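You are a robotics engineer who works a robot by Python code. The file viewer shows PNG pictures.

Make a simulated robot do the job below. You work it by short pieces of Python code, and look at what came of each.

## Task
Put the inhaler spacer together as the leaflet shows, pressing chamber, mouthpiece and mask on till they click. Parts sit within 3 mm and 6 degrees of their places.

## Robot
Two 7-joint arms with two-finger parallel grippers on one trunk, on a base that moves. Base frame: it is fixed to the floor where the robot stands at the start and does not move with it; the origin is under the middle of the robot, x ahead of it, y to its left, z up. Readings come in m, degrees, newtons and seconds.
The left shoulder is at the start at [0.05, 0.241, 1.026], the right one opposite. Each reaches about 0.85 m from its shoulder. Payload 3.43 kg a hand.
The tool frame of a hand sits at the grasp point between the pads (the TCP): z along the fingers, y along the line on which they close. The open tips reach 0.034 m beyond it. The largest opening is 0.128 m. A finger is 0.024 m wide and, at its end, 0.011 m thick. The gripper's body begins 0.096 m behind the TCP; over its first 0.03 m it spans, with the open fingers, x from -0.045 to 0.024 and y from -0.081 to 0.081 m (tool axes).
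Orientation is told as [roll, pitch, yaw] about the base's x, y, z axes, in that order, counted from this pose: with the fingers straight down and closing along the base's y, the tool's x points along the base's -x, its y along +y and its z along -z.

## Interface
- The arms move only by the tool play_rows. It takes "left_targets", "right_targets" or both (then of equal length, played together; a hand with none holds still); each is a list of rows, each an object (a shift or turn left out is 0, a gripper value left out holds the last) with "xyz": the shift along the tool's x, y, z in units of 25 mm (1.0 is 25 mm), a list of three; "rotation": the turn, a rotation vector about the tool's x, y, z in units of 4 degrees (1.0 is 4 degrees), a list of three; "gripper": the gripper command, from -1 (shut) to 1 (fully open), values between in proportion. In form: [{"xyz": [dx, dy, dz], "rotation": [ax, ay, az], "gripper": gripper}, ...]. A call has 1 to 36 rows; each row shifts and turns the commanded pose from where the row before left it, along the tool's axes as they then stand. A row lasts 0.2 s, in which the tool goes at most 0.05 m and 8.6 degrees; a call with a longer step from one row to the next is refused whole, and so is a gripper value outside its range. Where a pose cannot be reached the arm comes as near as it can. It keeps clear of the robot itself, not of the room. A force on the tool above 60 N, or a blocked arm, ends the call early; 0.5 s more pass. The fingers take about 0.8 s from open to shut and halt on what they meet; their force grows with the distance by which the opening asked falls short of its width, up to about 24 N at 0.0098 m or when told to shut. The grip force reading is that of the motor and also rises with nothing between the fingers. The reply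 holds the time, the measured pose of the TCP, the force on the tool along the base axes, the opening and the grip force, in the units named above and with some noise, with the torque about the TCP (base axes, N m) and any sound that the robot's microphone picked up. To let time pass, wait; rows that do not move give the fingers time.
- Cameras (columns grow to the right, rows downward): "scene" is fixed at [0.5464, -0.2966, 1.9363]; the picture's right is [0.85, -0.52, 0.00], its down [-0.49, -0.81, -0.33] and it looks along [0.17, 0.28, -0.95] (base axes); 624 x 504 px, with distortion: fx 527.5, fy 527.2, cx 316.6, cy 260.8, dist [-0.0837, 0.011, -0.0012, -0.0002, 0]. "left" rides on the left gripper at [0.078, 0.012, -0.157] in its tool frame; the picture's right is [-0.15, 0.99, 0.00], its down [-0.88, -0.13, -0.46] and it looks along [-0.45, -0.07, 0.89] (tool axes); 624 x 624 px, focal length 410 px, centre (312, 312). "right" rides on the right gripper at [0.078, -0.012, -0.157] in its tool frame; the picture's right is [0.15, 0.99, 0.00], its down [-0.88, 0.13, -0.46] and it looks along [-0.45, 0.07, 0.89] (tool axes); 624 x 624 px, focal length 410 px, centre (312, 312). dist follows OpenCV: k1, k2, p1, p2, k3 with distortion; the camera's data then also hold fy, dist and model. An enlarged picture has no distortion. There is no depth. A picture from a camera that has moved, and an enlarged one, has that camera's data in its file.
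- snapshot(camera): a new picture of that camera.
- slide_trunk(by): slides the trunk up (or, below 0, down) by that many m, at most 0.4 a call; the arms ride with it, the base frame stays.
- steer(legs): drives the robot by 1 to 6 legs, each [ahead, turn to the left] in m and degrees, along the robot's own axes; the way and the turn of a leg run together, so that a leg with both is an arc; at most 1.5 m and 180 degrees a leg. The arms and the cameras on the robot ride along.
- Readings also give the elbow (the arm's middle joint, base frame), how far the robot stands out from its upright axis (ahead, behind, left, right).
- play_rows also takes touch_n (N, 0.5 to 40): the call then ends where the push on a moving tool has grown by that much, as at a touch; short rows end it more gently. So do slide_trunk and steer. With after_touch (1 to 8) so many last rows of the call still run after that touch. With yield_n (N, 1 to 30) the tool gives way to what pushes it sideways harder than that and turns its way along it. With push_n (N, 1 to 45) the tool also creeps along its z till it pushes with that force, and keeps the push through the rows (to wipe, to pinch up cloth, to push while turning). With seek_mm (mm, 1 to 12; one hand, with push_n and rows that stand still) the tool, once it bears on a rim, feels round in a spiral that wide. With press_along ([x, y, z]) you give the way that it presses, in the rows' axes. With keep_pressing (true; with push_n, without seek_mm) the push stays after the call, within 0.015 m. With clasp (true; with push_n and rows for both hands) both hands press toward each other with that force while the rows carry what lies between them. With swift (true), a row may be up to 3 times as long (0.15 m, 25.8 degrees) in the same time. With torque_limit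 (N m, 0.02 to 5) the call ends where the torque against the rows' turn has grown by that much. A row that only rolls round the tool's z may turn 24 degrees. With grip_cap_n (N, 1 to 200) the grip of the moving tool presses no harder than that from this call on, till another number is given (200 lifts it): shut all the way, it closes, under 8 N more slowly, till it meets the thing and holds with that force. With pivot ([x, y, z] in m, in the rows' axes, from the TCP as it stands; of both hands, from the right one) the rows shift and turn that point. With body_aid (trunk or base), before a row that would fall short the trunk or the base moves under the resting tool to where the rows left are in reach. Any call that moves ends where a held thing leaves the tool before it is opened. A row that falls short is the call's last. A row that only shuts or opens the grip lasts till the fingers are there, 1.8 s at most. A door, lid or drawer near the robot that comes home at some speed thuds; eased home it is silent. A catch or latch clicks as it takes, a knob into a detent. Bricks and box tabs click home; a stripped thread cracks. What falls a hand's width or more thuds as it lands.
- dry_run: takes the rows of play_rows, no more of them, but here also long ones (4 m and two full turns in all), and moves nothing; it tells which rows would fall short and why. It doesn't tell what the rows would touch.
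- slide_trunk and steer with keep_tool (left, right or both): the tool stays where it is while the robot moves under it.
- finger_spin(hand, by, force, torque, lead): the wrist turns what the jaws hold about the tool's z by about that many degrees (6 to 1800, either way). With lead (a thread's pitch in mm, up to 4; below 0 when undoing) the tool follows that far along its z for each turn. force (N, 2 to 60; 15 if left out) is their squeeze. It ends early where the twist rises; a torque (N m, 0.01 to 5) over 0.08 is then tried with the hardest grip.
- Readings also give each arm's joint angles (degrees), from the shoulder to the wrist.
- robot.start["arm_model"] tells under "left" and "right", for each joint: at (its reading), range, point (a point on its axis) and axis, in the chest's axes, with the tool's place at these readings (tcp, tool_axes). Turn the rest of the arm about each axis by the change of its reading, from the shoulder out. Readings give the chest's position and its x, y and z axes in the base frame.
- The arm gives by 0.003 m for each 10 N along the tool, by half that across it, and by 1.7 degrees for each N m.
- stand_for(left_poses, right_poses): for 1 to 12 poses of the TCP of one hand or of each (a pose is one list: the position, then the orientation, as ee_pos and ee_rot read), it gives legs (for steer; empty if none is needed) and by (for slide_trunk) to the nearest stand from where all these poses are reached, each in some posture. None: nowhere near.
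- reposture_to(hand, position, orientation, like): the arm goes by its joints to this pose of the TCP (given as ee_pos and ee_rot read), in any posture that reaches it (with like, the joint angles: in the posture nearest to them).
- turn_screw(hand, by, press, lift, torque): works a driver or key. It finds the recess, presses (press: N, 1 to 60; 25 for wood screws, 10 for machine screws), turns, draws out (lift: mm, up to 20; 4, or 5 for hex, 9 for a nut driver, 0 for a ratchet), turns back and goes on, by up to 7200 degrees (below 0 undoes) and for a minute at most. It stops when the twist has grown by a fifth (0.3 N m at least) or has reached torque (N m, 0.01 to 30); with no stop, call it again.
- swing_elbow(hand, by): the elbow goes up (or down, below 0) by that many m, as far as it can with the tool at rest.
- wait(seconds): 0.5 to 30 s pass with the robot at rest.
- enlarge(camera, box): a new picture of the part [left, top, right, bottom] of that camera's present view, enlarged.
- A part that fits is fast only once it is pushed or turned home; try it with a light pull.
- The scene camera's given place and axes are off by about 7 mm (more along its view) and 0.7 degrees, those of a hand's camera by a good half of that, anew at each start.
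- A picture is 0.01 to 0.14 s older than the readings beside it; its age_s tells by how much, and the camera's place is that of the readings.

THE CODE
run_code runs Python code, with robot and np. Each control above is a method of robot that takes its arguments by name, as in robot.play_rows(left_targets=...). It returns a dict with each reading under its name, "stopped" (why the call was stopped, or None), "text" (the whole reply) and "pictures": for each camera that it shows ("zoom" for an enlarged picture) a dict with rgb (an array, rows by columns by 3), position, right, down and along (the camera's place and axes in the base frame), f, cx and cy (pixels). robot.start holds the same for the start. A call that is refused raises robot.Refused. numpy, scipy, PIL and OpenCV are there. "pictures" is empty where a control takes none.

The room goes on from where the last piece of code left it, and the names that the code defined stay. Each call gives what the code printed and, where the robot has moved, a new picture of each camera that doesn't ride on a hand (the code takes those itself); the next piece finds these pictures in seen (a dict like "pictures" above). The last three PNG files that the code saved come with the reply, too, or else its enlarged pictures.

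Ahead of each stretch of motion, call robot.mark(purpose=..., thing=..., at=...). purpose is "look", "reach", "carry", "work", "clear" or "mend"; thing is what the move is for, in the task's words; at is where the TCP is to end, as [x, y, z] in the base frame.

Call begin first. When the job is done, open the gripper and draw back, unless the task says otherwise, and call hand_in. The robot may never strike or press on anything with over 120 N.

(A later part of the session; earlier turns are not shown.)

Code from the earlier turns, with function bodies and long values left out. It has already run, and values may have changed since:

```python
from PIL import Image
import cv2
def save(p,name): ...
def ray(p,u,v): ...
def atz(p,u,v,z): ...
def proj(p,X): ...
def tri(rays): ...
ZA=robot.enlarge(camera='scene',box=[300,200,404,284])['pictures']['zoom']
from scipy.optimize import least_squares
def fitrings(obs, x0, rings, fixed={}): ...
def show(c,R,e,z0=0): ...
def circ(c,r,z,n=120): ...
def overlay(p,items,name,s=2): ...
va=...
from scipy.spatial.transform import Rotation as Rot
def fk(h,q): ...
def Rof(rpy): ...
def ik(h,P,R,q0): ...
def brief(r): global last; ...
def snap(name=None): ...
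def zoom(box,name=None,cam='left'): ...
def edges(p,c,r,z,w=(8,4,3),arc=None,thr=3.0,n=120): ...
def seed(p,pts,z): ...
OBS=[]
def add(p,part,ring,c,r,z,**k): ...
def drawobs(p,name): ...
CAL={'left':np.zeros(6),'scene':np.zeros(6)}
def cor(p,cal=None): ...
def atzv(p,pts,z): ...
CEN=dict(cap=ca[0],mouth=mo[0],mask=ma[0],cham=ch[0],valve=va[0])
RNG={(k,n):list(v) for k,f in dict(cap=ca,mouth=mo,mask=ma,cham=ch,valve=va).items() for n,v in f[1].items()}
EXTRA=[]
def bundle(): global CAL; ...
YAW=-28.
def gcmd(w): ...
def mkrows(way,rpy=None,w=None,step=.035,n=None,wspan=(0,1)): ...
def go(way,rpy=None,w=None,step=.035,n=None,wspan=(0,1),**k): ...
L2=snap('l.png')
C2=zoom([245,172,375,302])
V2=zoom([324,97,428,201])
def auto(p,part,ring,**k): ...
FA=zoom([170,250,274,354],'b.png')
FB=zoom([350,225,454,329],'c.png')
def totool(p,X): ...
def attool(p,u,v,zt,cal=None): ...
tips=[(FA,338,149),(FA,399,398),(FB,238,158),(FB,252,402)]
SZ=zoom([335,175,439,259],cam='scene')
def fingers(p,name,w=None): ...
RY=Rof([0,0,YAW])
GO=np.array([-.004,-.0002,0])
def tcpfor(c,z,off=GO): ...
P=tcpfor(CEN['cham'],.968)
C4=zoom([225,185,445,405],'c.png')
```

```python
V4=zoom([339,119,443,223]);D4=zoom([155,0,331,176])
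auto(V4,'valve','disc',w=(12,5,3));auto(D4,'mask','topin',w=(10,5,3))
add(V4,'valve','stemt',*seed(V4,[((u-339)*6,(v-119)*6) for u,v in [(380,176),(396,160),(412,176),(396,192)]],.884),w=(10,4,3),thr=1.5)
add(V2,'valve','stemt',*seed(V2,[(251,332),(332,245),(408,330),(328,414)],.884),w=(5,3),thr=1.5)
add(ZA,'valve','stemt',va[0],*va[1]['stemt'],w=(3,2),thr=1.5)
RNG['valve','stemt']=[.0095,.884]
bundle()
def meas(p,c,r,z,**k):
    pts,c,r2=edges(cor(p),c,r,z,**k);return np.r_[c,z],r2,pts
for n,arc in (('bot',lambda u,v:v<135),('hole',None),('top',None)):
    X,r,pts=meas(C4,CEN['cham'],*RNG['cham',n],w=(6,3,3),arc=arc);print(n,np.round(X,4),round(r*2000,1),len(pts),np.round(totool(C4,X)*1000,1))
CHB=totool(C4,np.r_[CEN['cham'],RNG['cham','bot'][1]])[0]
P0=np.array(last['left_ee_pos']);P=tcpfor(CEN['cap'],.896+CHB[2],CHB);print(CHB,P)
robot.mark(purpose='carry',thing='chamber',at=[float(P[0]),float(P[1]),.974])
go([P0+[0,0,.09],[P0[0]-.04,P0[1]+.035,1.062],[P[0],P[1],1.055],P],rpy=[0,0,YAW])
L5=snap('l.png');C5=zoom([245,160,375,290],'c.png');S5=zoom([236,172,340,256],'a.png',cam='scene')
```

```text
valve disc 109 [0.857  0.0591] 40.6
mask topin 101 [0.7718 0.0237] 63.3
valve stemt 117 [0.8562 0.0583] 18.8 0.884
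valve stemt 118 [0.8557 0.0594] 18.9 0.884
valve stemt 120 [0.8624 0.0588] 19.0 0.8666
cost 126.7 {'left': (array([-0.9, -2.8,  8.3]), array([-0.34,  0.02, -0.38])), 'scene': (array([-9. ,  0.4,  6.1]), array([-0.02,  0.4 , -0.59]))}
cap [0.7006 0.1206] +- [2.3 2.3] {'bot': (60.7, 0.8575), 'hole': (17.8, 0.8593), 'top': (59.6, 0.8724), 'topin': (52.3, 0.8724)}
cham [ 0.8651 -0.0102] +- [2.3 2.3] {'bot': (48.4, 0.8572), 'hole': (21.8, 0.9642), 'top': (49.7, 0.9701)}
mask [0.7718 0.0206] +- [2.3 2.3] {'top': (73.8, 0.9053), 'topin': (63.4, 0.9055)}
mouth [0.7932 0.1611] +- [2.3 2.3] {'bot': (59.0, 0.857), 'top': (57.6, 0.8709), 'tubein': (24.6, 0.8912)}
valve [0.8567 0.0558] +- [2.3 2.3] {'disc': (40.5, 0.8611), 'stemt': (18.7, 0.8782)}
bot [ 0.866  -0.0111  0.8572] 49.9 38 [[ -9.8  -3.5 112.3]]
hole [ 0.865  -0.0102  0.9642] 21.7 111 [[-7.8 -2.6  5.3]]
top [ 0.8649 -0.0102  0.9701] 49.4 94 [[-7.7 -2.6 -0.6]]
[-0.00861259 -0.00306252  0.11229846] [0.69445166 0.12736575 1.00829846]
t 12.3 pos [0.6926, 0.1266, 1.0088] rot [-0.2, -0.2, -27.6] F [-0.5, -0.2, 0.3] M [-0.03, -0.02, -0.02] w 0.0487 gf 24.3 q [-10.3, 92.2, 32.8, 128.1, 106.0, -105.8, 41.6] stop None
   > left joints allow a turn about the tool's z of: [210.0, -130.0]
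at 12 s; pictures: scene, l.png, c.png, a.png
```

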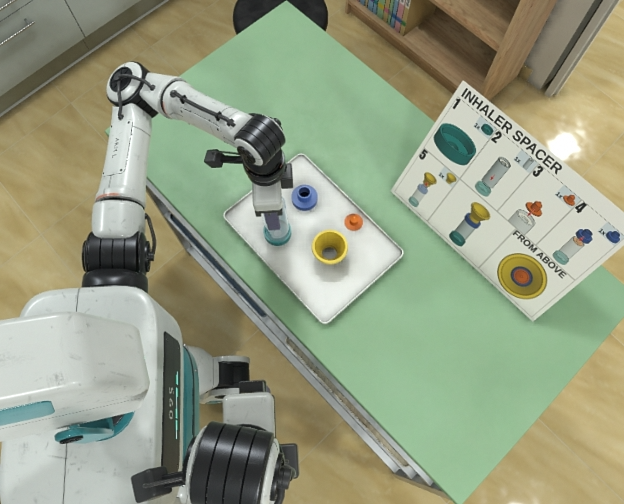

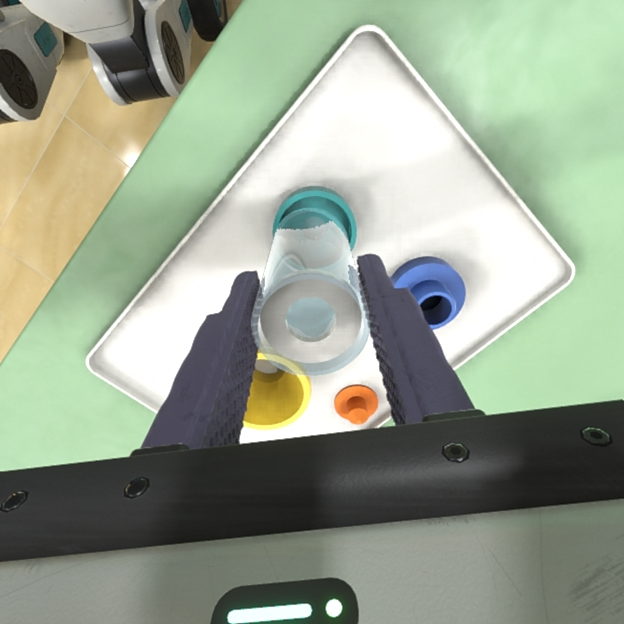

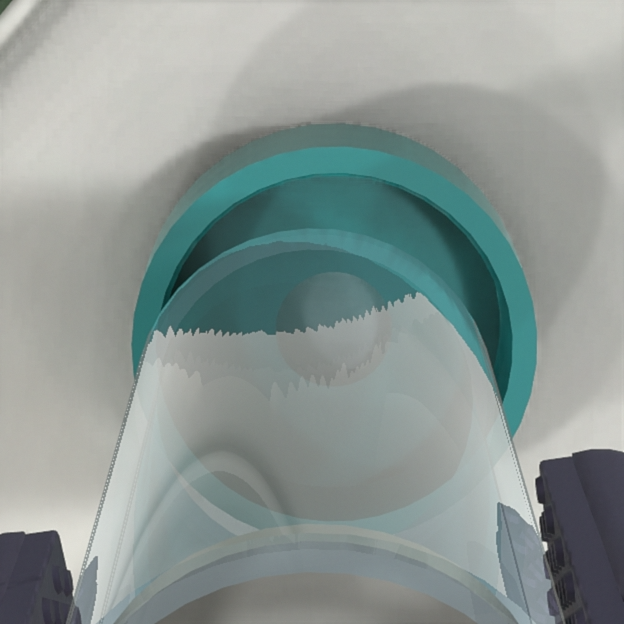

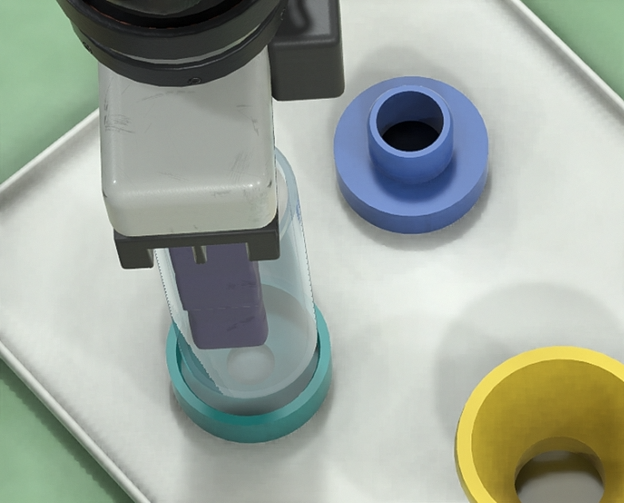

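```python
def key(p): return tuple(np.round(np.r_[p['tcp'],p['rot']],4)) if p.get('cam','left')=='left' else None
POSE={}
def cor(p,cal=None,pose=None):
    x=(cal or CAL)[p.get('cam','left')];M=np.array([p['right'],p['down'],p['along']]).T
    U,_,Vt=np.linalg.svd(M);M=U@Vt
    q=dict(p);o=np.array(p['position'])+M@x[:3];M=M@Rot.from_rotvec(x[3:]).as_matrix()
    e=(POSE if pose is None else pose).get(key(p))
    if e is not None:
        E=Rot.from_rotvec(e[3:]).as_matrix();piv=p['tcp']+[0,0,.2];o=piv+E@(o-piv)+e[:3];M=E@M
    q['position']=o;q['right'],q['down'],q['along']=M.T;return q
def attool(p,u,v,zt,cal=None):
    o,d=ray(cor(p,cal,{}),u,v);R=Rof(p['rot']);o=R.T@(o-p['tcp']);d=R.T@d;return o+d*(zt-o[2])/d[2]
def truepose(p):
    e=POSE.get(key(p),np.zeros(6));E=Rot.from_rotvec(e[3:]).as_matrix();piv=p['tcp']+[0,0,.2]
    return piv+E@(p['tcp']-piv)+e[:3],E@Rof(p['rot'])
def totool(p,X): t,R=truepose(p);return (np.atleast_2d(X)-t)@R
def fromtool(p,X): t,R=truepose(p);return np.atleast_2d(X)@R.T+t
def bundle():
    global CAL
    parts=sorted({o[1] for o in OBS});rings=sorted({(o[1],o[2]) for o in OBS});keys=list(dict.fromkeys(key(o[0]) for o in OBS if key(o[0])))
    def un(x):
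        cal={'left':x[:6],'scene':x[6:12]};C={k:x[12+2*i:14+2*i] for i,k in enumerate(parts)};o=12+2*len(parts);o2=o+2*len(rings)
        return cal,C,{k:x[o+2*i:o+2*i+2] for i,k in enumerate(rings)},{k:x[o2+6*i:o2+6*i+6] for i,k in enumerate(keys)}
    def res(x):
        cal,C,R,PS=un(x);out=[x[:3]/.0025,x[3:6]/np.radians(.3),x[6:9]/.006,x[9:12]/np.radians(.5)];cache={}
        for e in PS.values(): out+=[e[:3]/.0007,e[3:]/np.radians(.2)]
        for p,k,n,pts in OBS:
            if id(p) not in cache: cache[id(p)]=cor(p,cal,PS)
            r,z=R[k,n];q=cache[id(p)];P=atzv(q,pts,z);h=q['position'][2]-z;sg=h*(.00012 if p['cam']=='scene' else .0003)
            out.append((np.linalg.norm(P[:,:2]-C[k],axis=1)-r)/sg*np.sqrt(4/len(pts)))
        zs=np.array([R[k][1] for k in R if k[1]=='bot']);out.append((zs-zs.mean())/.0003)
        for k in ('cap','mouth','cham'): out.append(np.array([R[k,'bot'][0]-R[k,'top'][0]])/.0001)
        T=np.array([attool(p,u,v,.034,cal) for p,u,v in (tips[0],tips[2])])
        out.append(np.array([T[:,1].mean()/.0003,(T[1,1]-T[0,1]-.0815)/.001]))
        for f in EXTRA: out.append(f(cal,C,R))
        return np.concatenate(out)
    x0=np.concatenate([CAL['left'],CAL['scene']]+[CEN[k] for k in parts]+[RNG[k] for k in rings]+[POSE.get(k,np.zeros(6)) for k in keys])
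    s=least_squares(res,x0,x_scale=.001,max_nfev=15);CAL,C,R,PS=un(s.x);CEN.update(C);RNG.update(R);POSE.update(PS)
    print('cost',round(s.cost,1),{k:(np.round(v[:3]*1000,1),np.round(np.degrees(v[3:]),2)) for k,v in CAL.items()})
    for k,v in PS.items(): print('  pose',np.array(k),np.round(v[:3]*1000,1),np.round(np.degrees(v[3:]),2))
    for k in parts: print(k,np.round(C[k],4),{n:(float(round(2000*R[kk,n][0],1)),float(round(R[kk,n][1],4))) for kk,n in rings if kk==k})
    print('tips',[np.round(attool(p,u,v,.034)[:2]*1000,1) for p,u,v in tips])
np.set_printoptions(suppress=True,linewidth=200)
B5=zoom([378,240,482,344]);V5=zoom([304,352,408,456])
add(C5,'cap','top',*seed(C5,[(134,350),(190,212),(330,146),(470,204),(537,345)],.882),w=(5,3),arc=lambda u,v:v<365)
add(C5,'cap','topin',*seed(C5,[(166,298),(220,219),(330,173),(450,222),(510,350)],.882),w=(5,3),arc=lambda u,v:v<290 or (u>400 and v<385))
add(B5,'mouth','tubein',*seed(B5,[((u-378)*6,(v-240)*6) for u,v in [(419,310),(437,296),(452,309),(434,325)]],.9),w=(10,4,3),arc=lambda u,v:u>(v-300)*.5+225)
add(B5,'mouth','top',*seed(B5,[((u-378)*6,(v-240)*6) for u,v in [(396,281),(432,263),(465,292),(458,313)]],.88),w=(10,4,3),arc=lambda u,v:v<250 or (u>470 and v<430))
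add(V5,'valve','disc',*seed(V5,[((u-304)*6,(v-352)*6) for u,v in [(335,404),(357,385),(377,402),(345,420)]],.868),w=(10,4,3),arc=lambda u,v:v<390)
Image.fromarray(np.hstack([drawobs(C5,None),drawobs(B5,None),drawobs(V5,None)])).save('a.png')
bundle()
for p,n,arc in ((C4,'bot',lambda u,v:v<135),(C4,'hole',None),(C4,'top',None)):
    X,r,pts=meas(p,CEN['cham'],*RNG['cham',n],w=(6,3,3),arc=arc);print(n,np.round(X,4),round(r*2000,1),len(pts),np.round(totool(p,X)*1000,1))
    if n=='bot': CHB=totool(p,X)[0]
    if n=='hole': CHH=totool(p,X)[0]
print('now',fromtool(C5,CHB),fromtool(C5,CHH))
X=fromtool(C5,CHB)[0];print(meas(C5,X,.0249,X[2],w=(6,3),arc=lambda u,v:v<330)[:2])
```

```text
cap top 63 [0.6993 0.1252] 59.5 0.882
cap topin 56 [0.6993 0.1253] 52.2 0.882
mouth tubein 79 [0.7921 0.1654] 24.6 0.9
mouth top 58 [0.792  0.1653] 57.4 0.88
valve disc 88 [0.8554 0.0599] 40.7 0.868
cost 77.9 {'left': (array([0.6, 0.6, 1. ]), array([0.16, 0.18, 0.16])), 'scene': (array([-6.5,  1.4, -1.6]), array([ 0.34,  0.12, -0.04]))}
  pose [  0.691   -0.0199   1.1138   0.       0.     -28.    ] [-0.2  0.1 -0.2] [ 0.   -0.03  0.01]
  pose [  0.8646  -0.0066   1.0397  -0.2     -0.3    -28.1   ] [ 0.2 -0.3 -0.3] [-0.   -0.03  0.  ]
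  pose [  0.8594  -0.0043   0.9696   0.3      0.4    -28.1   ] [ 0.2  0.6 -0.1] [ 0.1   0.09 -0.01]
  pose [  0.6926   0.1266   1.0088  -0.2     -0.2    -27.6   ] [-0.1 -0.4  0.6] [ 0.01 -0.05 -0.03]
cap [0.7009 0.1259] {'bot': (59.8, 0.8634), 'hole': (17.8, 0.8678), 'top': (59.8, 0.8808), 'topin': (52.5, 0.8807)}
cham [ 0.8653 -0.0072] {'bot': (49.7, 0.8634), 'hole': (21.8, 0.9704), 'top': (49.8, 0.9764)}
mask [0.7717 0.025 ] {'top': (74.1, 0.912), 'topin': (63.6, 0.9123)}
mouth [0.7942 0.166 ] {'bot': (57.9, 0.8631), 'top': (57.8, 0.8788), 'tubein': (24.7, 0.8988)}
valve [0.8572 0.0603] {'disc': (40.8, 0.8669), 'stemt': (18.8, 0.884)}
tips [array([  7.4, -40.8]), array([-16.1, -41.1]), array([ 7.6, 40.8]), array([-14.3,  40.7])]
bot [ 0.8658 -0.0069  0.8634] 50.6 39 [[ -8.3  -0.7 106. ]]
hole [ 0.8653 -0.0071  0.9704] 21.8 113 [[-7.  -0.5 -1. ]]
top [ 0.8652 -0.0072  0.9764] 49.6 95 [[-6.9 -0.6 -6.9]]
now [[0.6999096  0.12124101 0.90339963]] [[0.69859943 0.12251451 1.0103775 ]]
(array([0.69913486, 0.12290831, 0.90339963]), np.float64(0.023829440117395104))
at 12 s; pictures: a.png
```

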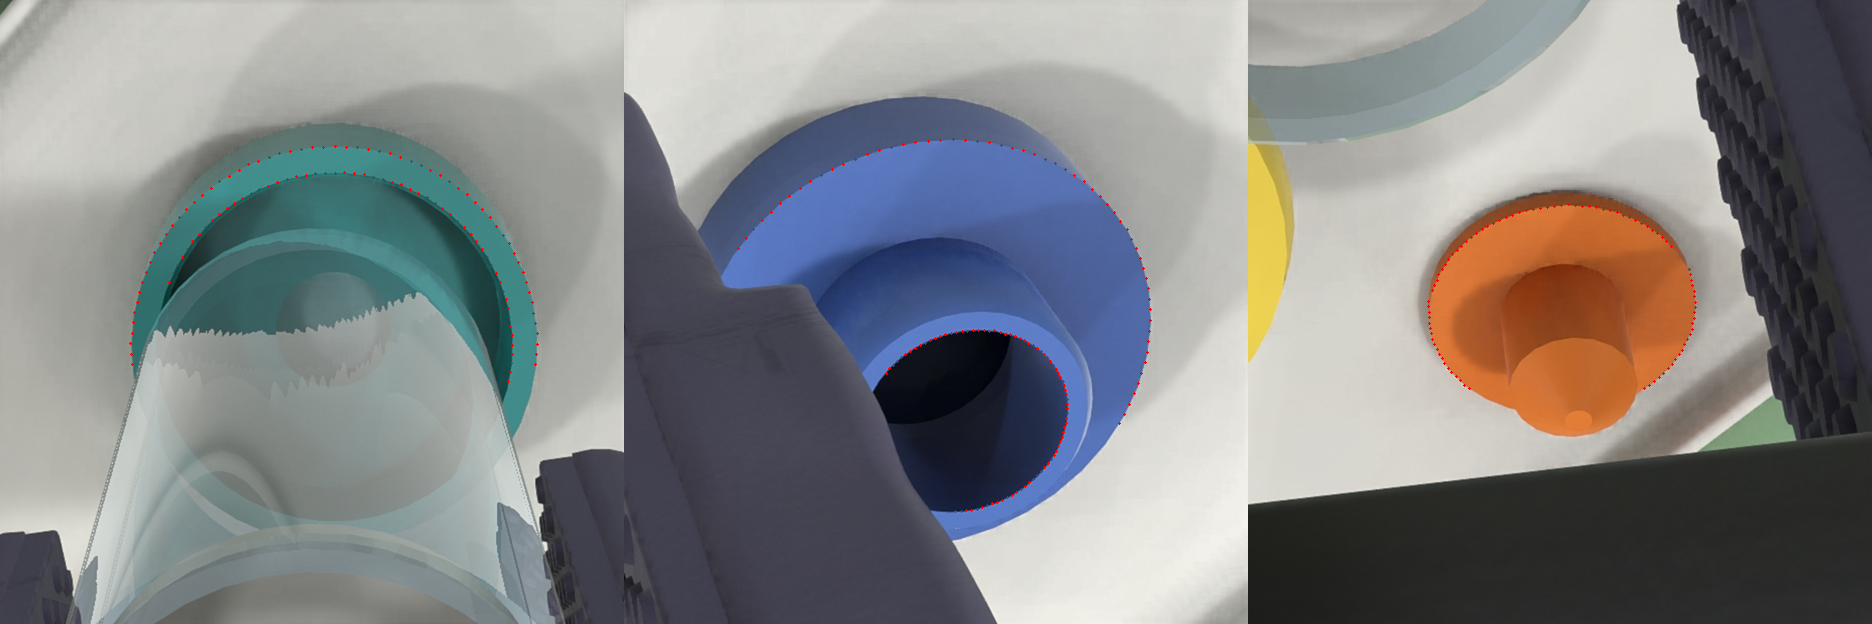

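```python
def fixr(p,pts,r,z):
    P=atzv(cor(p),pts,z)[:,:2];c0=seed(cor(p),pts,z)[0]
    f=least_squares(lambda c:(np.linalg.norm(P-c,axis=1)-r)*1000,c0,x_scale=.001,loss='soft_l1',f_scale=.2);return np.r_[f.x,z],float(np.sqrt(np.mean(f.fun**2)))
X=fromtool(C5,CHB)[0];_,_,pts=meas(C5,X,.0249,X[2],w=(6,3),arc=lambda u,v:v<345)
Xb,e=fixr(C5,pts,.0249,X[2]);print(Xb,e,totool(C5,Xb))
CHB=.5*(CHB+totool(C5,Xb)[0])
RP=[.3,.4,-28]
P=np.r_[CEN['cap'],.8845]-Rof(RP)@CHB-(truepose(C5)[0]-C5['tcp']);print(P)
go([P+[0,0,.008],P],rpy=RP,n=4)
C6=zoom([245,160,375,290],'c.png');S6=zoom([236,172,340,256],'a.png',cam='scene')
def capat(p):
    X,r,pts=meas(p,CEN['cap'],*RNG['cap','top'],w=(10,4,3),arc=lambda u,v:v<380);return fixr(p,pts,*RNG['cap','top'])
print('cap',capat(C6),'cham',fromtool(C6,CHB),fromtool(C6,CHH))
```

```text
[0.70018081 0.12207802 0.90339963] 0.2685799342691689 [[-0.00816284  0.00012784  0.10599975]]
[0.69410974 0.12956178 0.98999172]
t 13.4 pos [0.6945, 0.1293, 0.9889] rot [0.3, 0.3, -28.3] F [0.1, 0.7, -0.1] M [0.04, 0.0, -0.02] w 0.0487 gf 24.0 q [-11.7, 90.7, 30.9, 128.9, 102.7, -105.0, 40.6] stop None
   > left joints allow a turn about the tool's z of: [210.0, -130.0]
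cap (array([0.70042538, 0.12636658, 0.88075867]), 0.0389156048043236) cham [[0.70138163 0.12587764 0.88285685]] [[0.7004137  0.12550449 0.98984288]]
at 13 s; pictures: scene, c.png, a.png
```

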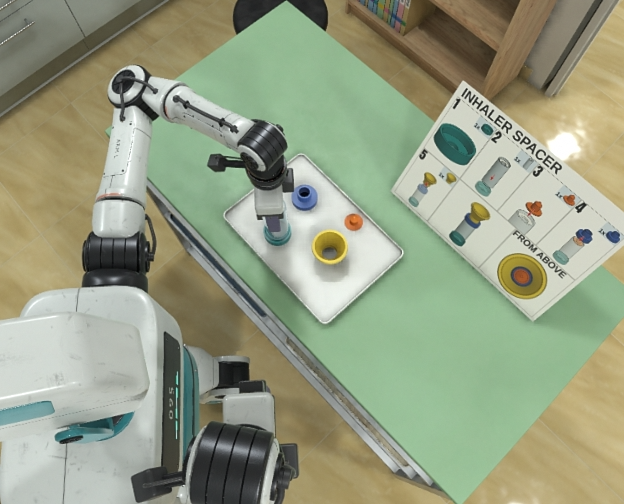

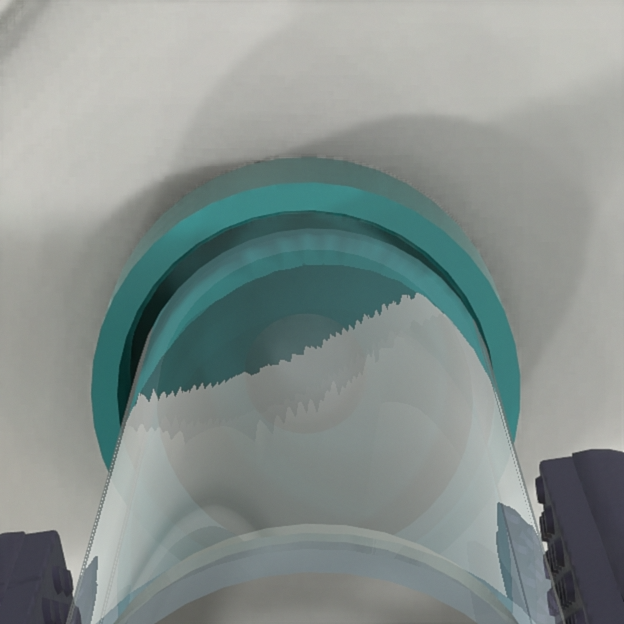

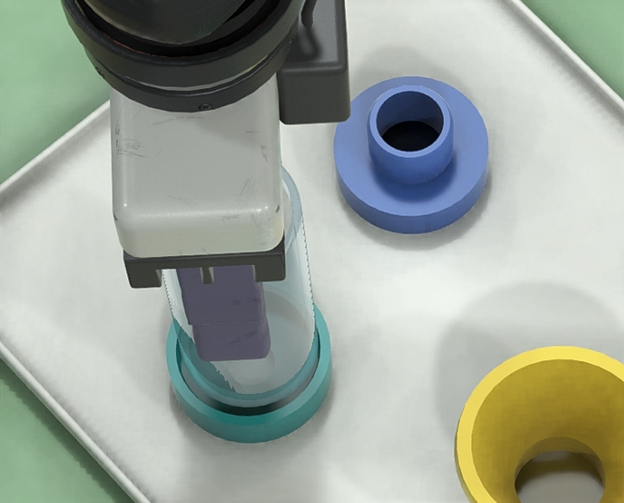

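```python
def rel(dw,n,**k):
    d=Rof(last['left_ee_rot']).T@np.array(dw)/n/.025
    return [dict(xyz=d.tolist(),**k) for _ in range(n)]
robot.mark(purpose='work',thing='chamber',at=[.694,.1296,.9738])
brief(robot.play_rows(left_targets=rel([-.0007,.0004,-.001],1)+rel([0,0,-.018],6),touch_n=6))
C7=zoom([245,160,375,290],'c.png');S7=zoom([236,172,340,256],'a.png',cam='scene')
```

```text
t 14.8 pos [0.6946, 0.13, 0.9844] rot [0.4, 0.2, -28.3] F [0.6, 0.3, 0.6] M [0.05, -0.04, 0.01] w 0.0487 gf 24.1 q [-11.7, 89.9, 30.5, 129.4, 101.9, -105.0, 40.7] stop stopped in row 5 (left hand): the force on the tool changed by as much as was asked; the commanded pose now lies on the row's line, as far along as the tool got
   > left joints allow a turn about the tool's z of: [210.0, -130.0]
   > stopped in row 5 (left hand): the force on the tool changed by as much as was asked; the commanded pose now lies on the row's line, as far along as the tool got
at 15 s; pictures: scene, c.png, a.png
```

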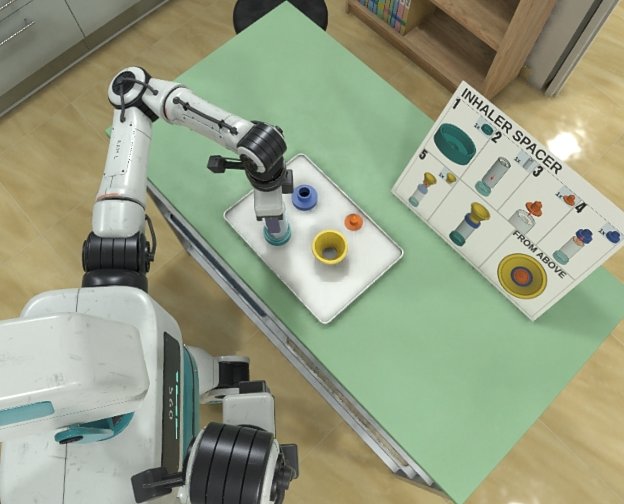

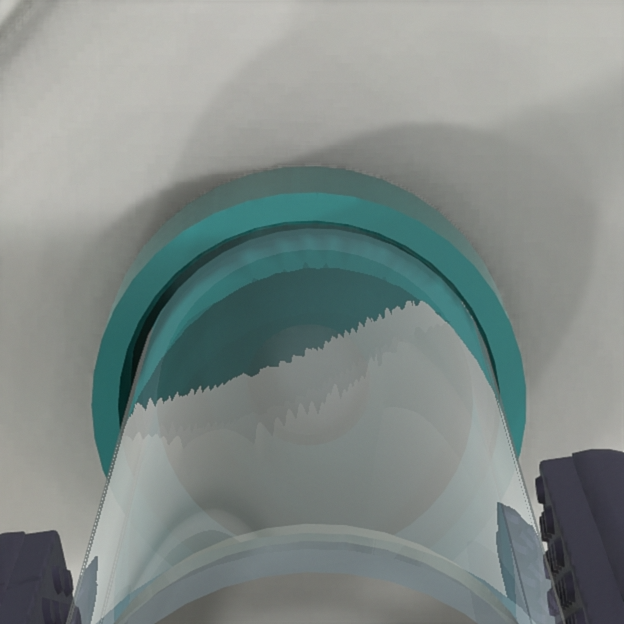

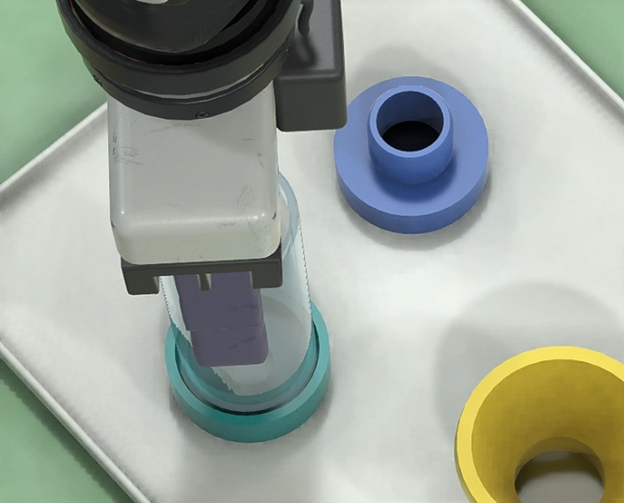

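```python
brief(robot.play_rows(left_targets=[{}]*8,push_n=20))
C8=zoom([245,160,375,290],'c.png');S8=zoom([236,172,340,256],'a.png',cam='scene');T8=zoom([225,185,445,405],'b.png')
```

```text
t 16.6 pos [0.6939, 0.1304, 0.9739] rot [0.3, 0.2, -28.1] F [0.3, 2.0, 19.9] M [-0.02, 0.21, -0.03] w 0.0487 gf 23.9 q [-12.3, 88.3, 29.5, 129.9, 99.9, -104.6, 40.4] stop None
   > left_mean force: [-0.03, 1.09, 12.75]
   > right_mean force: [0.02, -0.09, 0.11]
   > left joints allow a turn about the tool's z of: [210.0, -130.0]
   > heard: snap
at 17 s; pictures: scene, c.png, a.png, b.png
```

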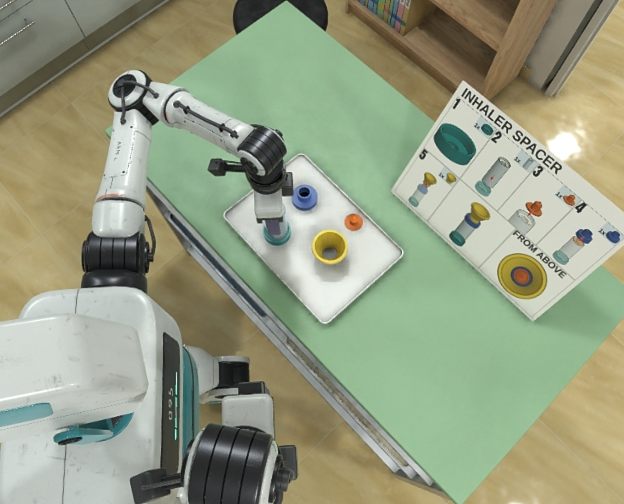

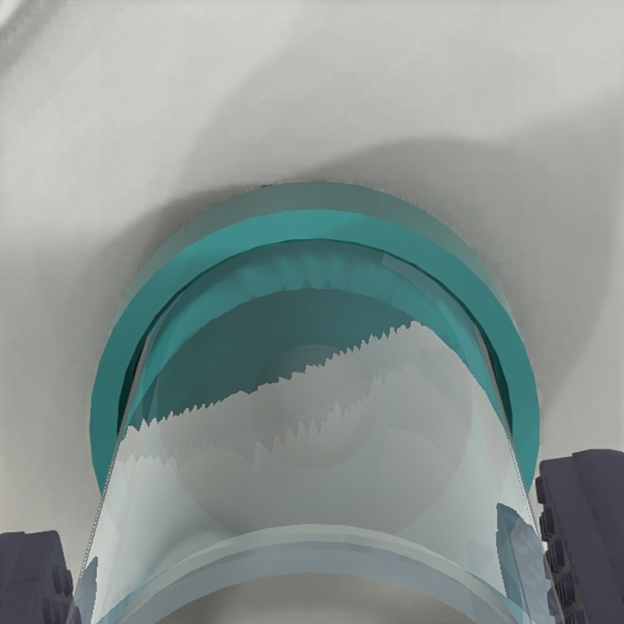

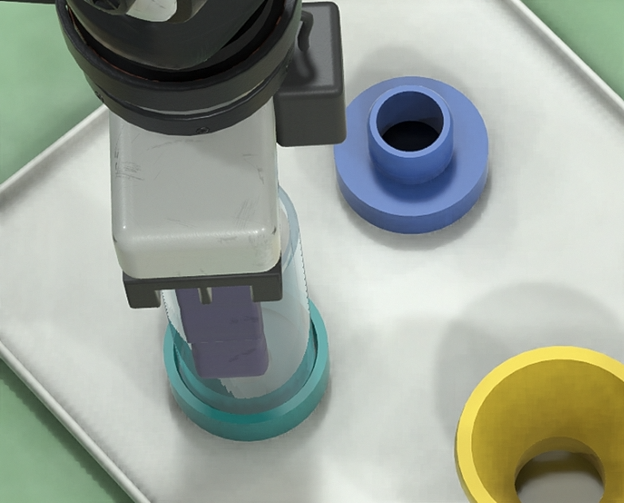

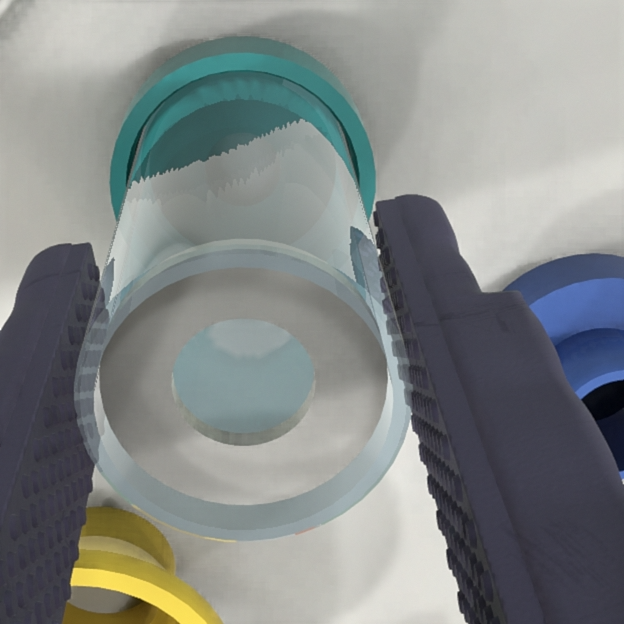

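```python
robot.mark(purpose='work',thing='chamber',at=[.694,.1304,.980])
brief(robot.play_rows(left_targets=rel([0,0,.011],3)))
C9=zoom([245,160,375,290],'c.png')
```

```text
t 18.2 pos [0.6956, 0.1301, 0.9791] rot [0.4, 0.3, -28.2] F [0.5, 0.2, -0.5] M [0.01, 0.0, 0.0] w 0.0487 gf 24.3 q [-11.9, 89.2, 29.5, 129.7, 100.7, -104.5, 40.5] stop None
   > left joints allow a turn about the tool's z of: [210.0, -130.0]
at 18 s; pictures: scene, c.png
```

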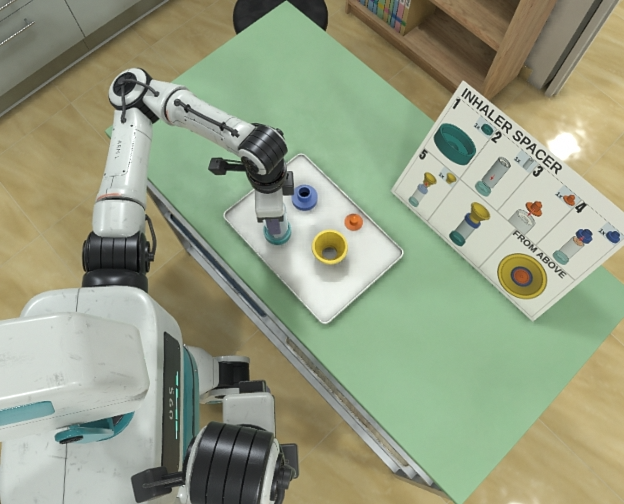

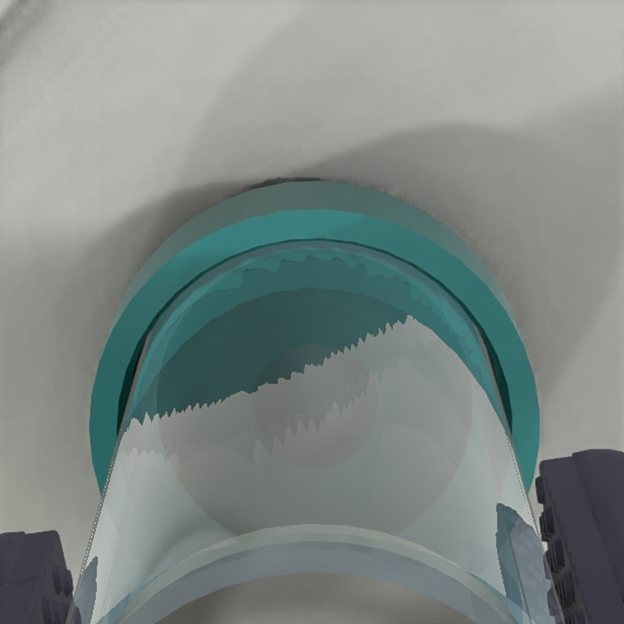

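```python
robot.mark(purpose='carry',thing='chamber',at=[.695,.130,.974])
brief(robot.play_rows(left_targets=rel([0,0,-.0056],3)))
P0=np.array(last['left_ee_pos'])
robot.mark(purpose='clear',thing='chamber',at=[float(P0[0]),float(P0[1]),1.04])
brief(robot.play_rows(left_targets=[{'gripper':gcmd(.07)}]))
T10=zoom([225,185,445,405],'b.png')
PV=tcpfor(CEN['valve'],.9055)
robot.mark(purpose='reach',thing='valve',at=PV.tolist())
go([P0+[0,0,.05],P0+[0,0,.075],[PV[0]-.04,PV[1]+.015,1.04],PV+[0,0,.07],PV+[0,0,.03]],w=.042,wspan=(.45,.9))
L11=snap('l.png');V11=zoom([258,195,362,299],'c.png');S11=zoom([236,152,340,256],'a.png',cam='scene')
```

```text
t 19.1 pos [0.6948, 0.1299, 0.9749] rot [0.4, 0.2, -28.2] F [-0.4, 1.7, 7.4] M [0.01, 0.06, -0.04] w 0.0487 gf 24.0 q [-12.1, 88.7, 29.1, 129.7, 100.0, -104.3, 40.3] stop None
   > left joints allow a turn about the tool's z of: [210.0, -130.0]
t 20.2 pos [0.6948, 0.1298, 0.9751] rot [0.4, 0.3, -28.2] F [-0.6, -0.9, -0.5] M [0.0, 0.03, -0.02] w 0.0699 gf 0.1 q [-12.0, 88.8, 29.1, 129.8, 100.1, -104.3, 40.5] stop None
   > left_mean force: [0.18, 0.5, -0.03]
   > right_mean force: [0.37, 0.17, -0.11]
   > left joints allow a turn about the tool's z of: [210.0, -130.0]
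t 23.0 pos [0.8527, 0.063, 0.9321] rot [0.3, 0.3, -28.4] F [0.0, 1.0, 0.3] M [0.02, -0.01, 0.04] w 0.0421 gf 0.1 q [-47.0, 125.6, 34.4, 92.6, 113.6, -72.4, 22.5] stop None
   > left joints allow a turn about the tool's z of: [190.0, -160.0]
at 23 s; pictures: scene, l.png, c.png, a.png
```

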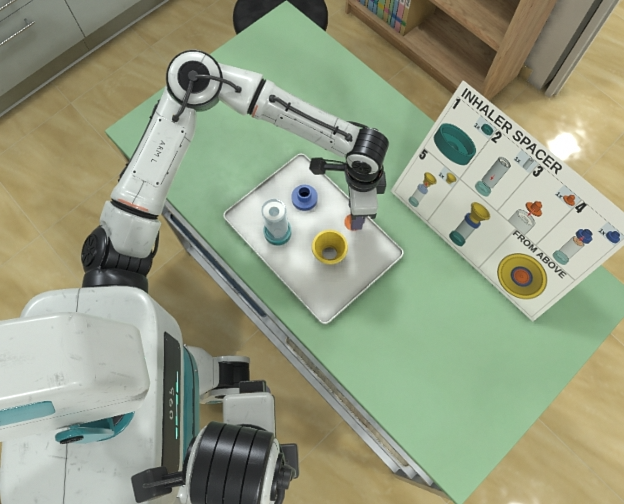

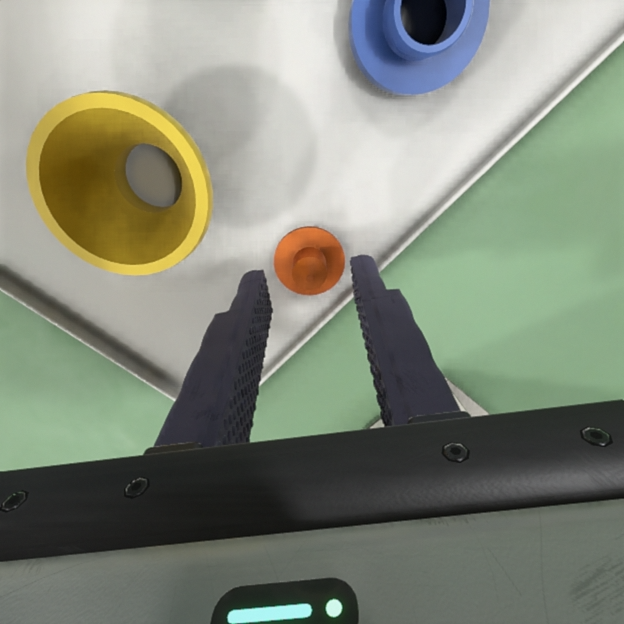

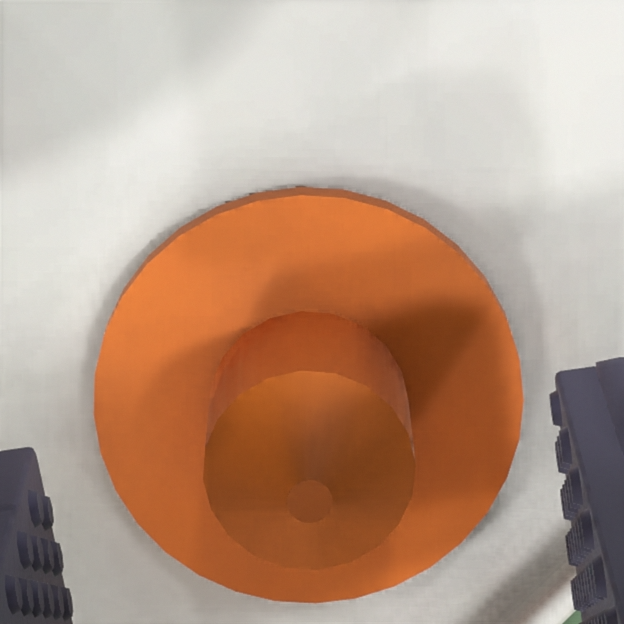

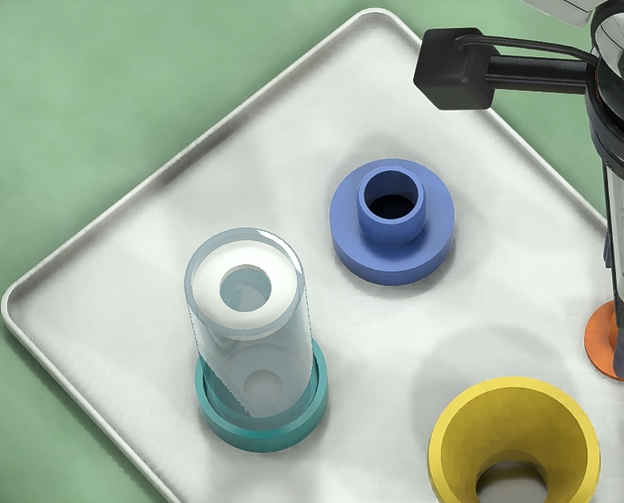

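```python
def find(p,c,r,z,w=(10,4,3),**k):
    X,r2,pts=meas(p,c,r,z,w=w,**k);X2,e=fixr(p,pts,r,z);print('   found',np.round(X2,4),'d',round(r2*2000,1),'n',len(pts),'e',round(e,2),'tool',np.round(totool(p,X2)[0]*1000,1));return X2
Xv=find(V11,CEN['valve'],*RNG['valve','disc'],arc=lambda u,v:v>290)
Xs=find(V11,CEN['valve'],*RNG['valve','stemt'],thr=1.5)
DZ=.0044;ZH=RNG['cham','hole'][1]+DZ;ZT=RNG['cham','top'][1]+DZ
AXh=find(S11,CEN['cap'],RNG['cham','hole'][0],ZH,w=(5,3,2))
AXt=find(S11,AXh,RNG['cham','top'][0],ZT,w=(3,2))
AXc=find(S11,AXh,*RNG['cap','top'],w=(3,2),arc=lambda u,v:v>365)
find(T10,AXh,RNG['cham','hole'][0],ZH,w=(6,3,2))
PV=tcpfor((Xv+Xs)/2,.9055);print(PV)
go([PV],n=5,w=.034)
```

```text
found [0.8571 0.061  0.8669] d 40.9 n 82 e 0.06 tool [-5.1 -0.  65.2]
   found [0.857 0.061 0.884] d 18.8 n 120 e 0.05 tool [-5.   0.1 48.1]
   found [0.7018 0.127  0.9748] d 21.7 n 120 e 0.12 tool [163.4 -15.3 -42. ]
   found [0.7015 0.1269 0.9808] d 50.0 n 86 e 0.3 tool [163.6 -15.5 -47.9]
   found [0.7016 0.1267 0.8808] d 59.8 n 67 e 0.12 tool [162.9 -16.1  52.1]
   found [0.7014 0.1264 0.9748] d 22.0 n 103 e 0.15 tool [-7.4  0.1  0.2]
[0.8535986  0.06305217 0.9055    ]
t 24.8 pos [0.8548, 0.0627, 0.9056] rot [-0.3, -0.2, -27.6] F [-0.3, 0.5, -0.3] M [0.03, -0.02, -0.01] w 0.0333 gf 0.1 q [-49.9, 125.2, 33.6, 93.2, 112.4, -68.3, 23.2] stop None
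   > left joints allow a turn about the tool's z of: [200.0, -160.0]
at 25 s; pictures: scene
```

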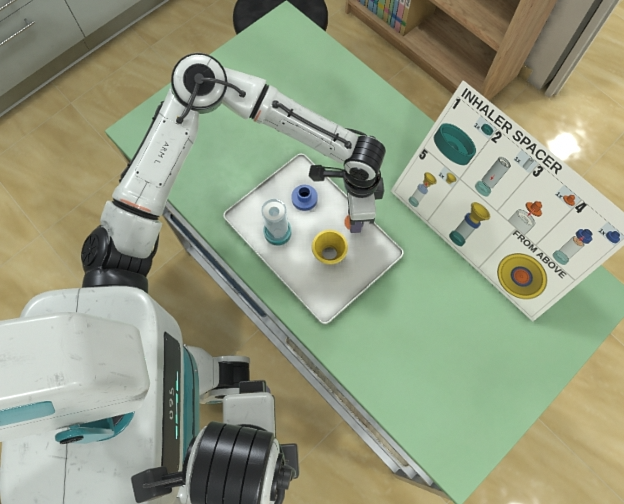

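```python
brief(robot.play_rows(left_targets=[{'gripper':-1}],grip_cap_n=12))
V12=zoom([258,225,362,329],'b.png')
Xv=find(V12,Xv,*RNG['valve','disc'],arc=lambda u,v:v>440 and 215<u<420)
Xs=find(V12,Xv,*RNG['valve','stemt'],thr=1.5,w=(6,3,3))
VB=totool(V12,np.r_[Xs[:2],.8634])[0];print(VB)
assert .015<last['left_grip_width']<.021
P0=np.array(last['left_ee_pos']);AX=np.array([.7015,.1267])
def half(rpy): return ((np.array(last['left_ee_rot'])+np.array(rpy))/2).tolist()
P=np.r_[AX,ZT+.008]-RY@VB
robot.mark(purpose='carry',thing='valve',at=[float(P[0]),float(P[1]),1.017])
go([P0+[0,0,.08],[P0[0]-.04,P0[1]+.016,1.06],[P[0]+.01,P[1]-.004,1.06],P],rpy=half([0,0,YAW]))
L13=snap('l.png');V13=zoom([245,205,375,335],'c.png');S13=zoom([226,162,330,246],'a.png',cam='scene')
```

```text
t 26.0 pos [0.8547, 0.0629, 0.9057] rot [-0.3, -0.2, -27.6] F [-0.2, -0.4, -0.2] M [0.02, -0.02, -0.01] w 0.0181 gf 10.8 q [-49.9, 125.2, 33.6, 93.2, 112.4, -68.3, 23.2] stop None
   > left_mean force: [0.23, -0.09, -0.41]
   > right_mean force: [0.13, -0.1, 0.25]
   > left joints allow a turn about the tool's z of: [200.0, -160.0]
   found [0.857  0.0611 0.8669] d 38.9 n 18 e 0.05 tool [-2.7 -0.3 38.8]
   found [0.857  0.0611 0.884 ] d 18.7 n 106 e 0.07 tool [-2.8 -0.4 21.7]
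[-0.00271014 -0.00032432  0.042312  ]
t 28.8 pos [0.6991, 0.1277, 1.031] rot [-0.4, 0.1, -27.7] F [-0.5, 0.1, 0.0] M [-0.05, -0.04, -0.03] w 0.0181 gf 10.4 q [-6.8, 96.4, 31.1, 124.7, 109.8, -105.7, 40.1] stop None
   > left joints allow a turn about the tool's z of: [210.0, -130.0]
at 29 s; pictures: scene, l.png, c.png, a.png
```

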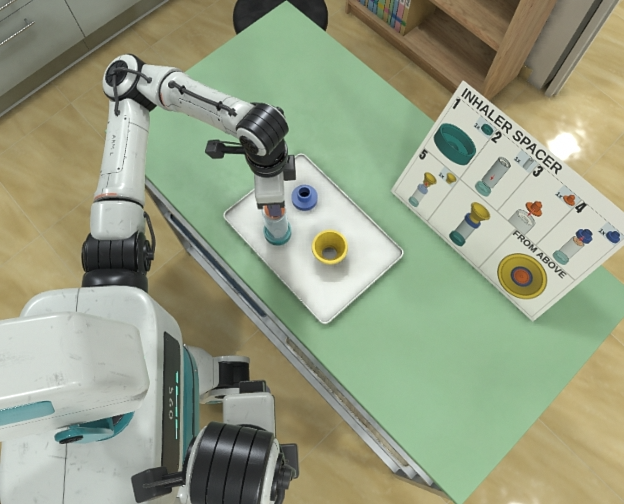

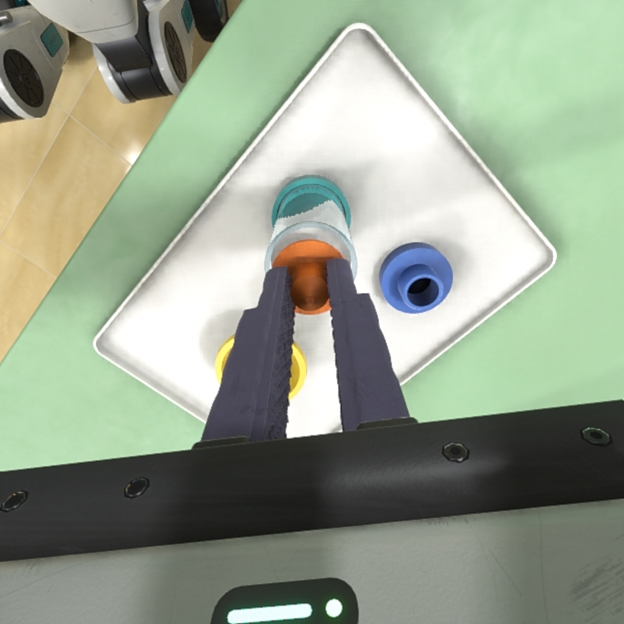

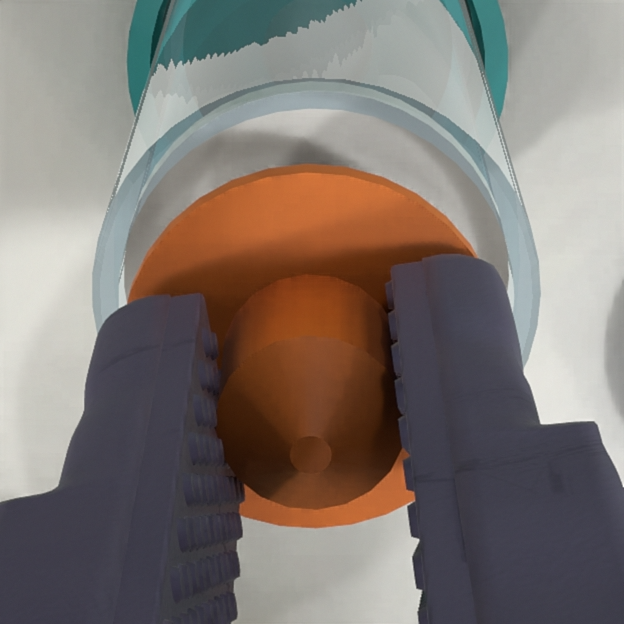

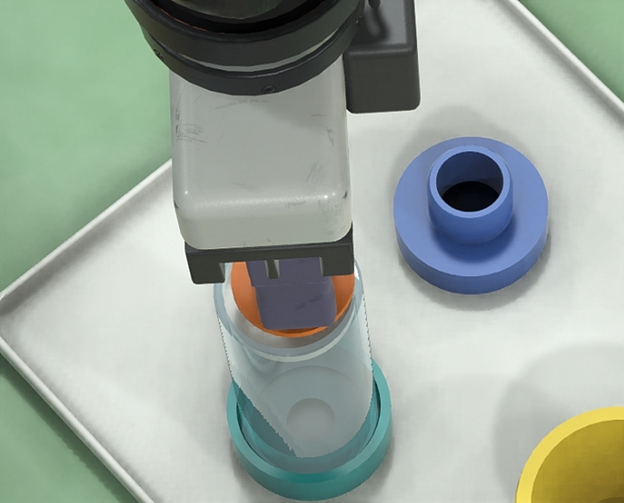

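```python
Xt=find(V13,AX,RNG['cham','top'][0],ZT,w=(8,4,3),arc=lambda u,v:v<310)
Xb=fromtool(V13,VB)[0];Xs=find(V13,Xb,RNG['valve','stemt'][0],Xb[2]+.0206,thr=1.5,w=(5,3,3))
d=Xt[:2]-Xb[:2];print(Xb,d)
assert np.linalg.norm(d)<.003
dz=Xb[2]-ZH
brief(robot.play_rows(left_targets=rel([d[0],d[1],-.003],2)+rel([0,0,-(dz-.003+.001)],5),touch_n=2.5))
V14=zoom([245,205,375,335],'c.png');S14=zoom([226,162,330,246],'a.png',cam='scene')
Xt=find(V14,AX,RNG['cham','top'][0],ZT,w=(8,4,3),arc=lambda u,v:v<300);print(fromtool(V14,VB))
```

```text
found [0.7009 0.1273 0.9808] d 48.5 n 47 e 0.29 tool [-1.9  0.8 50.2]
   found [0.7012 0.1261 1.0093] d 18.8 n 29 e 0.09 tool [-2.7 -0.3 21.7]
[0.7011461  0.12592586 0.98868663] [-0.00021213  0.00135287]
t 30.9 pos [0.6989, 0.1297, 1.0193] rot [-0.3, 0.2, -27.7] F [0.0, 0.5, 0.6] M [0.04, 0.0, -0.03] w 0.0181 gf 10.5 q [-7.0, 94.2, 30.0, 125.9, 107.6, -105.7, 40.1] stop stopped in row 7 (left hand): the force on the tool changed by as much as was asked; the commanded pose now lies on the row's line, as far along as the tool got
   > left joints allow a turn about the tool's z of: [210.0, -130.0]
   > stopped in row 7 (left hand): the force on the tool changed by as much as was asked; the commanded pose now lies on the row's line, as far along as the tool got
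   found [0.7018 0.1269 0.9808] d 42.3 n 34 e 0.75 tool [-4.  -0.9 38.5]
[[0.70091503 0.12802557 0.97698108]]
at 31 s; pictures: scene, c.png, a.png
```

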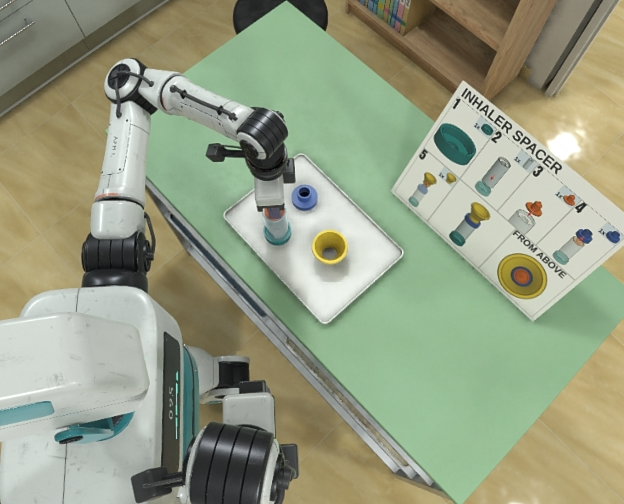

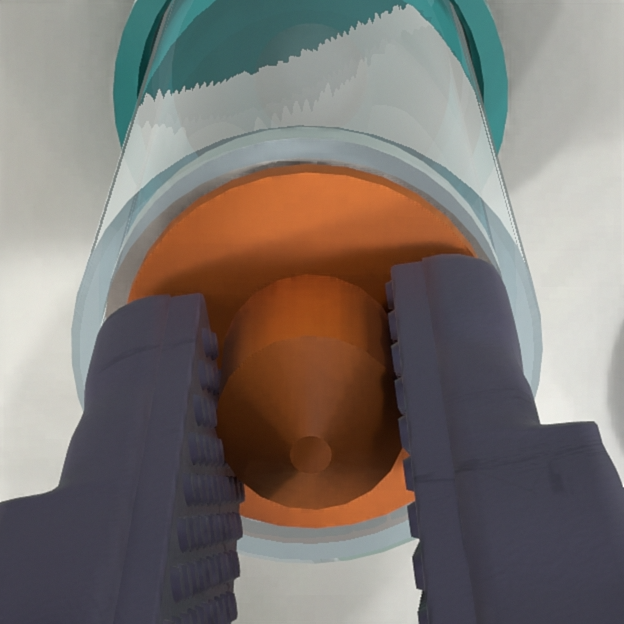

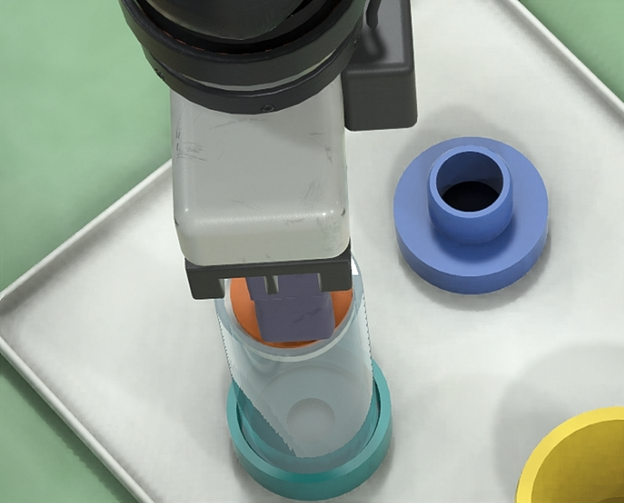

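```python
P0=np.array(last['left_ee_pos'])
robot.mark(purpose='clear',thing='valve',at=[float(P0[0]),float(P0[1]),1.06])
brief(robot.play_rows(left_targets=[{'gripper':gcmd(.034)}],grip_cap_n=200))
V15=zoom([245,205,375,335],'b.png')
PM=tcpfor(CEN['mouth'],.914)
robot.mark(purpose='reach',thing='mouthpiece',at=PM.tolist())
go([P0+[0,0,.035],P0+[0.01,0.004,.052],[PM[0],PM[1],1.065],PM+[0,0,.08],PM+[0,0,.035]],w=.052,wspan=(.2,.8),rpy=half([0,0,YAW]),step=.03)
L16=snap('l.png');M16=zoom([245,195,375,325],'c.png');S16=zoom([226,172,330,256],'a.png',cam='scene')
```

```text
t 31.9 pos [0.6989, 0.1297, 1.0193] rot [-0.3, 0.2, -27.7] F [-1.1, -0.6, -0.1] M [0.02, 0.0, 0.0] w 0.0341 gf 0.0 q [-7.0, 94.2, 30.0, 125.9, 107.6, -105.7, 40.1] stop None
   > left_mean force: [0.15, 0.02, 0.39]
   > right_mean force: [0.16, -0.25, -0.06]
   > left joints allow a turn about the tool's z of: [210.0, -130.0]
t 34.7 pos [0.7904, 0.1668, 0.9484] rot [-0.1, -0.2, -28.0] F [-0.2, -0.2, -0.6] M [-0.03, 0.0, -0.03] w 0.0533 gf 0.0 q [-17.1, 96.2, 21.6, 109.5, 97.0, -92.0, 21.8] stop None
   > left joints allow a turn about the tool's z of: [190.0, -150.0]
at 35 s; pictures: scene, l.png, c.png, a.png
```

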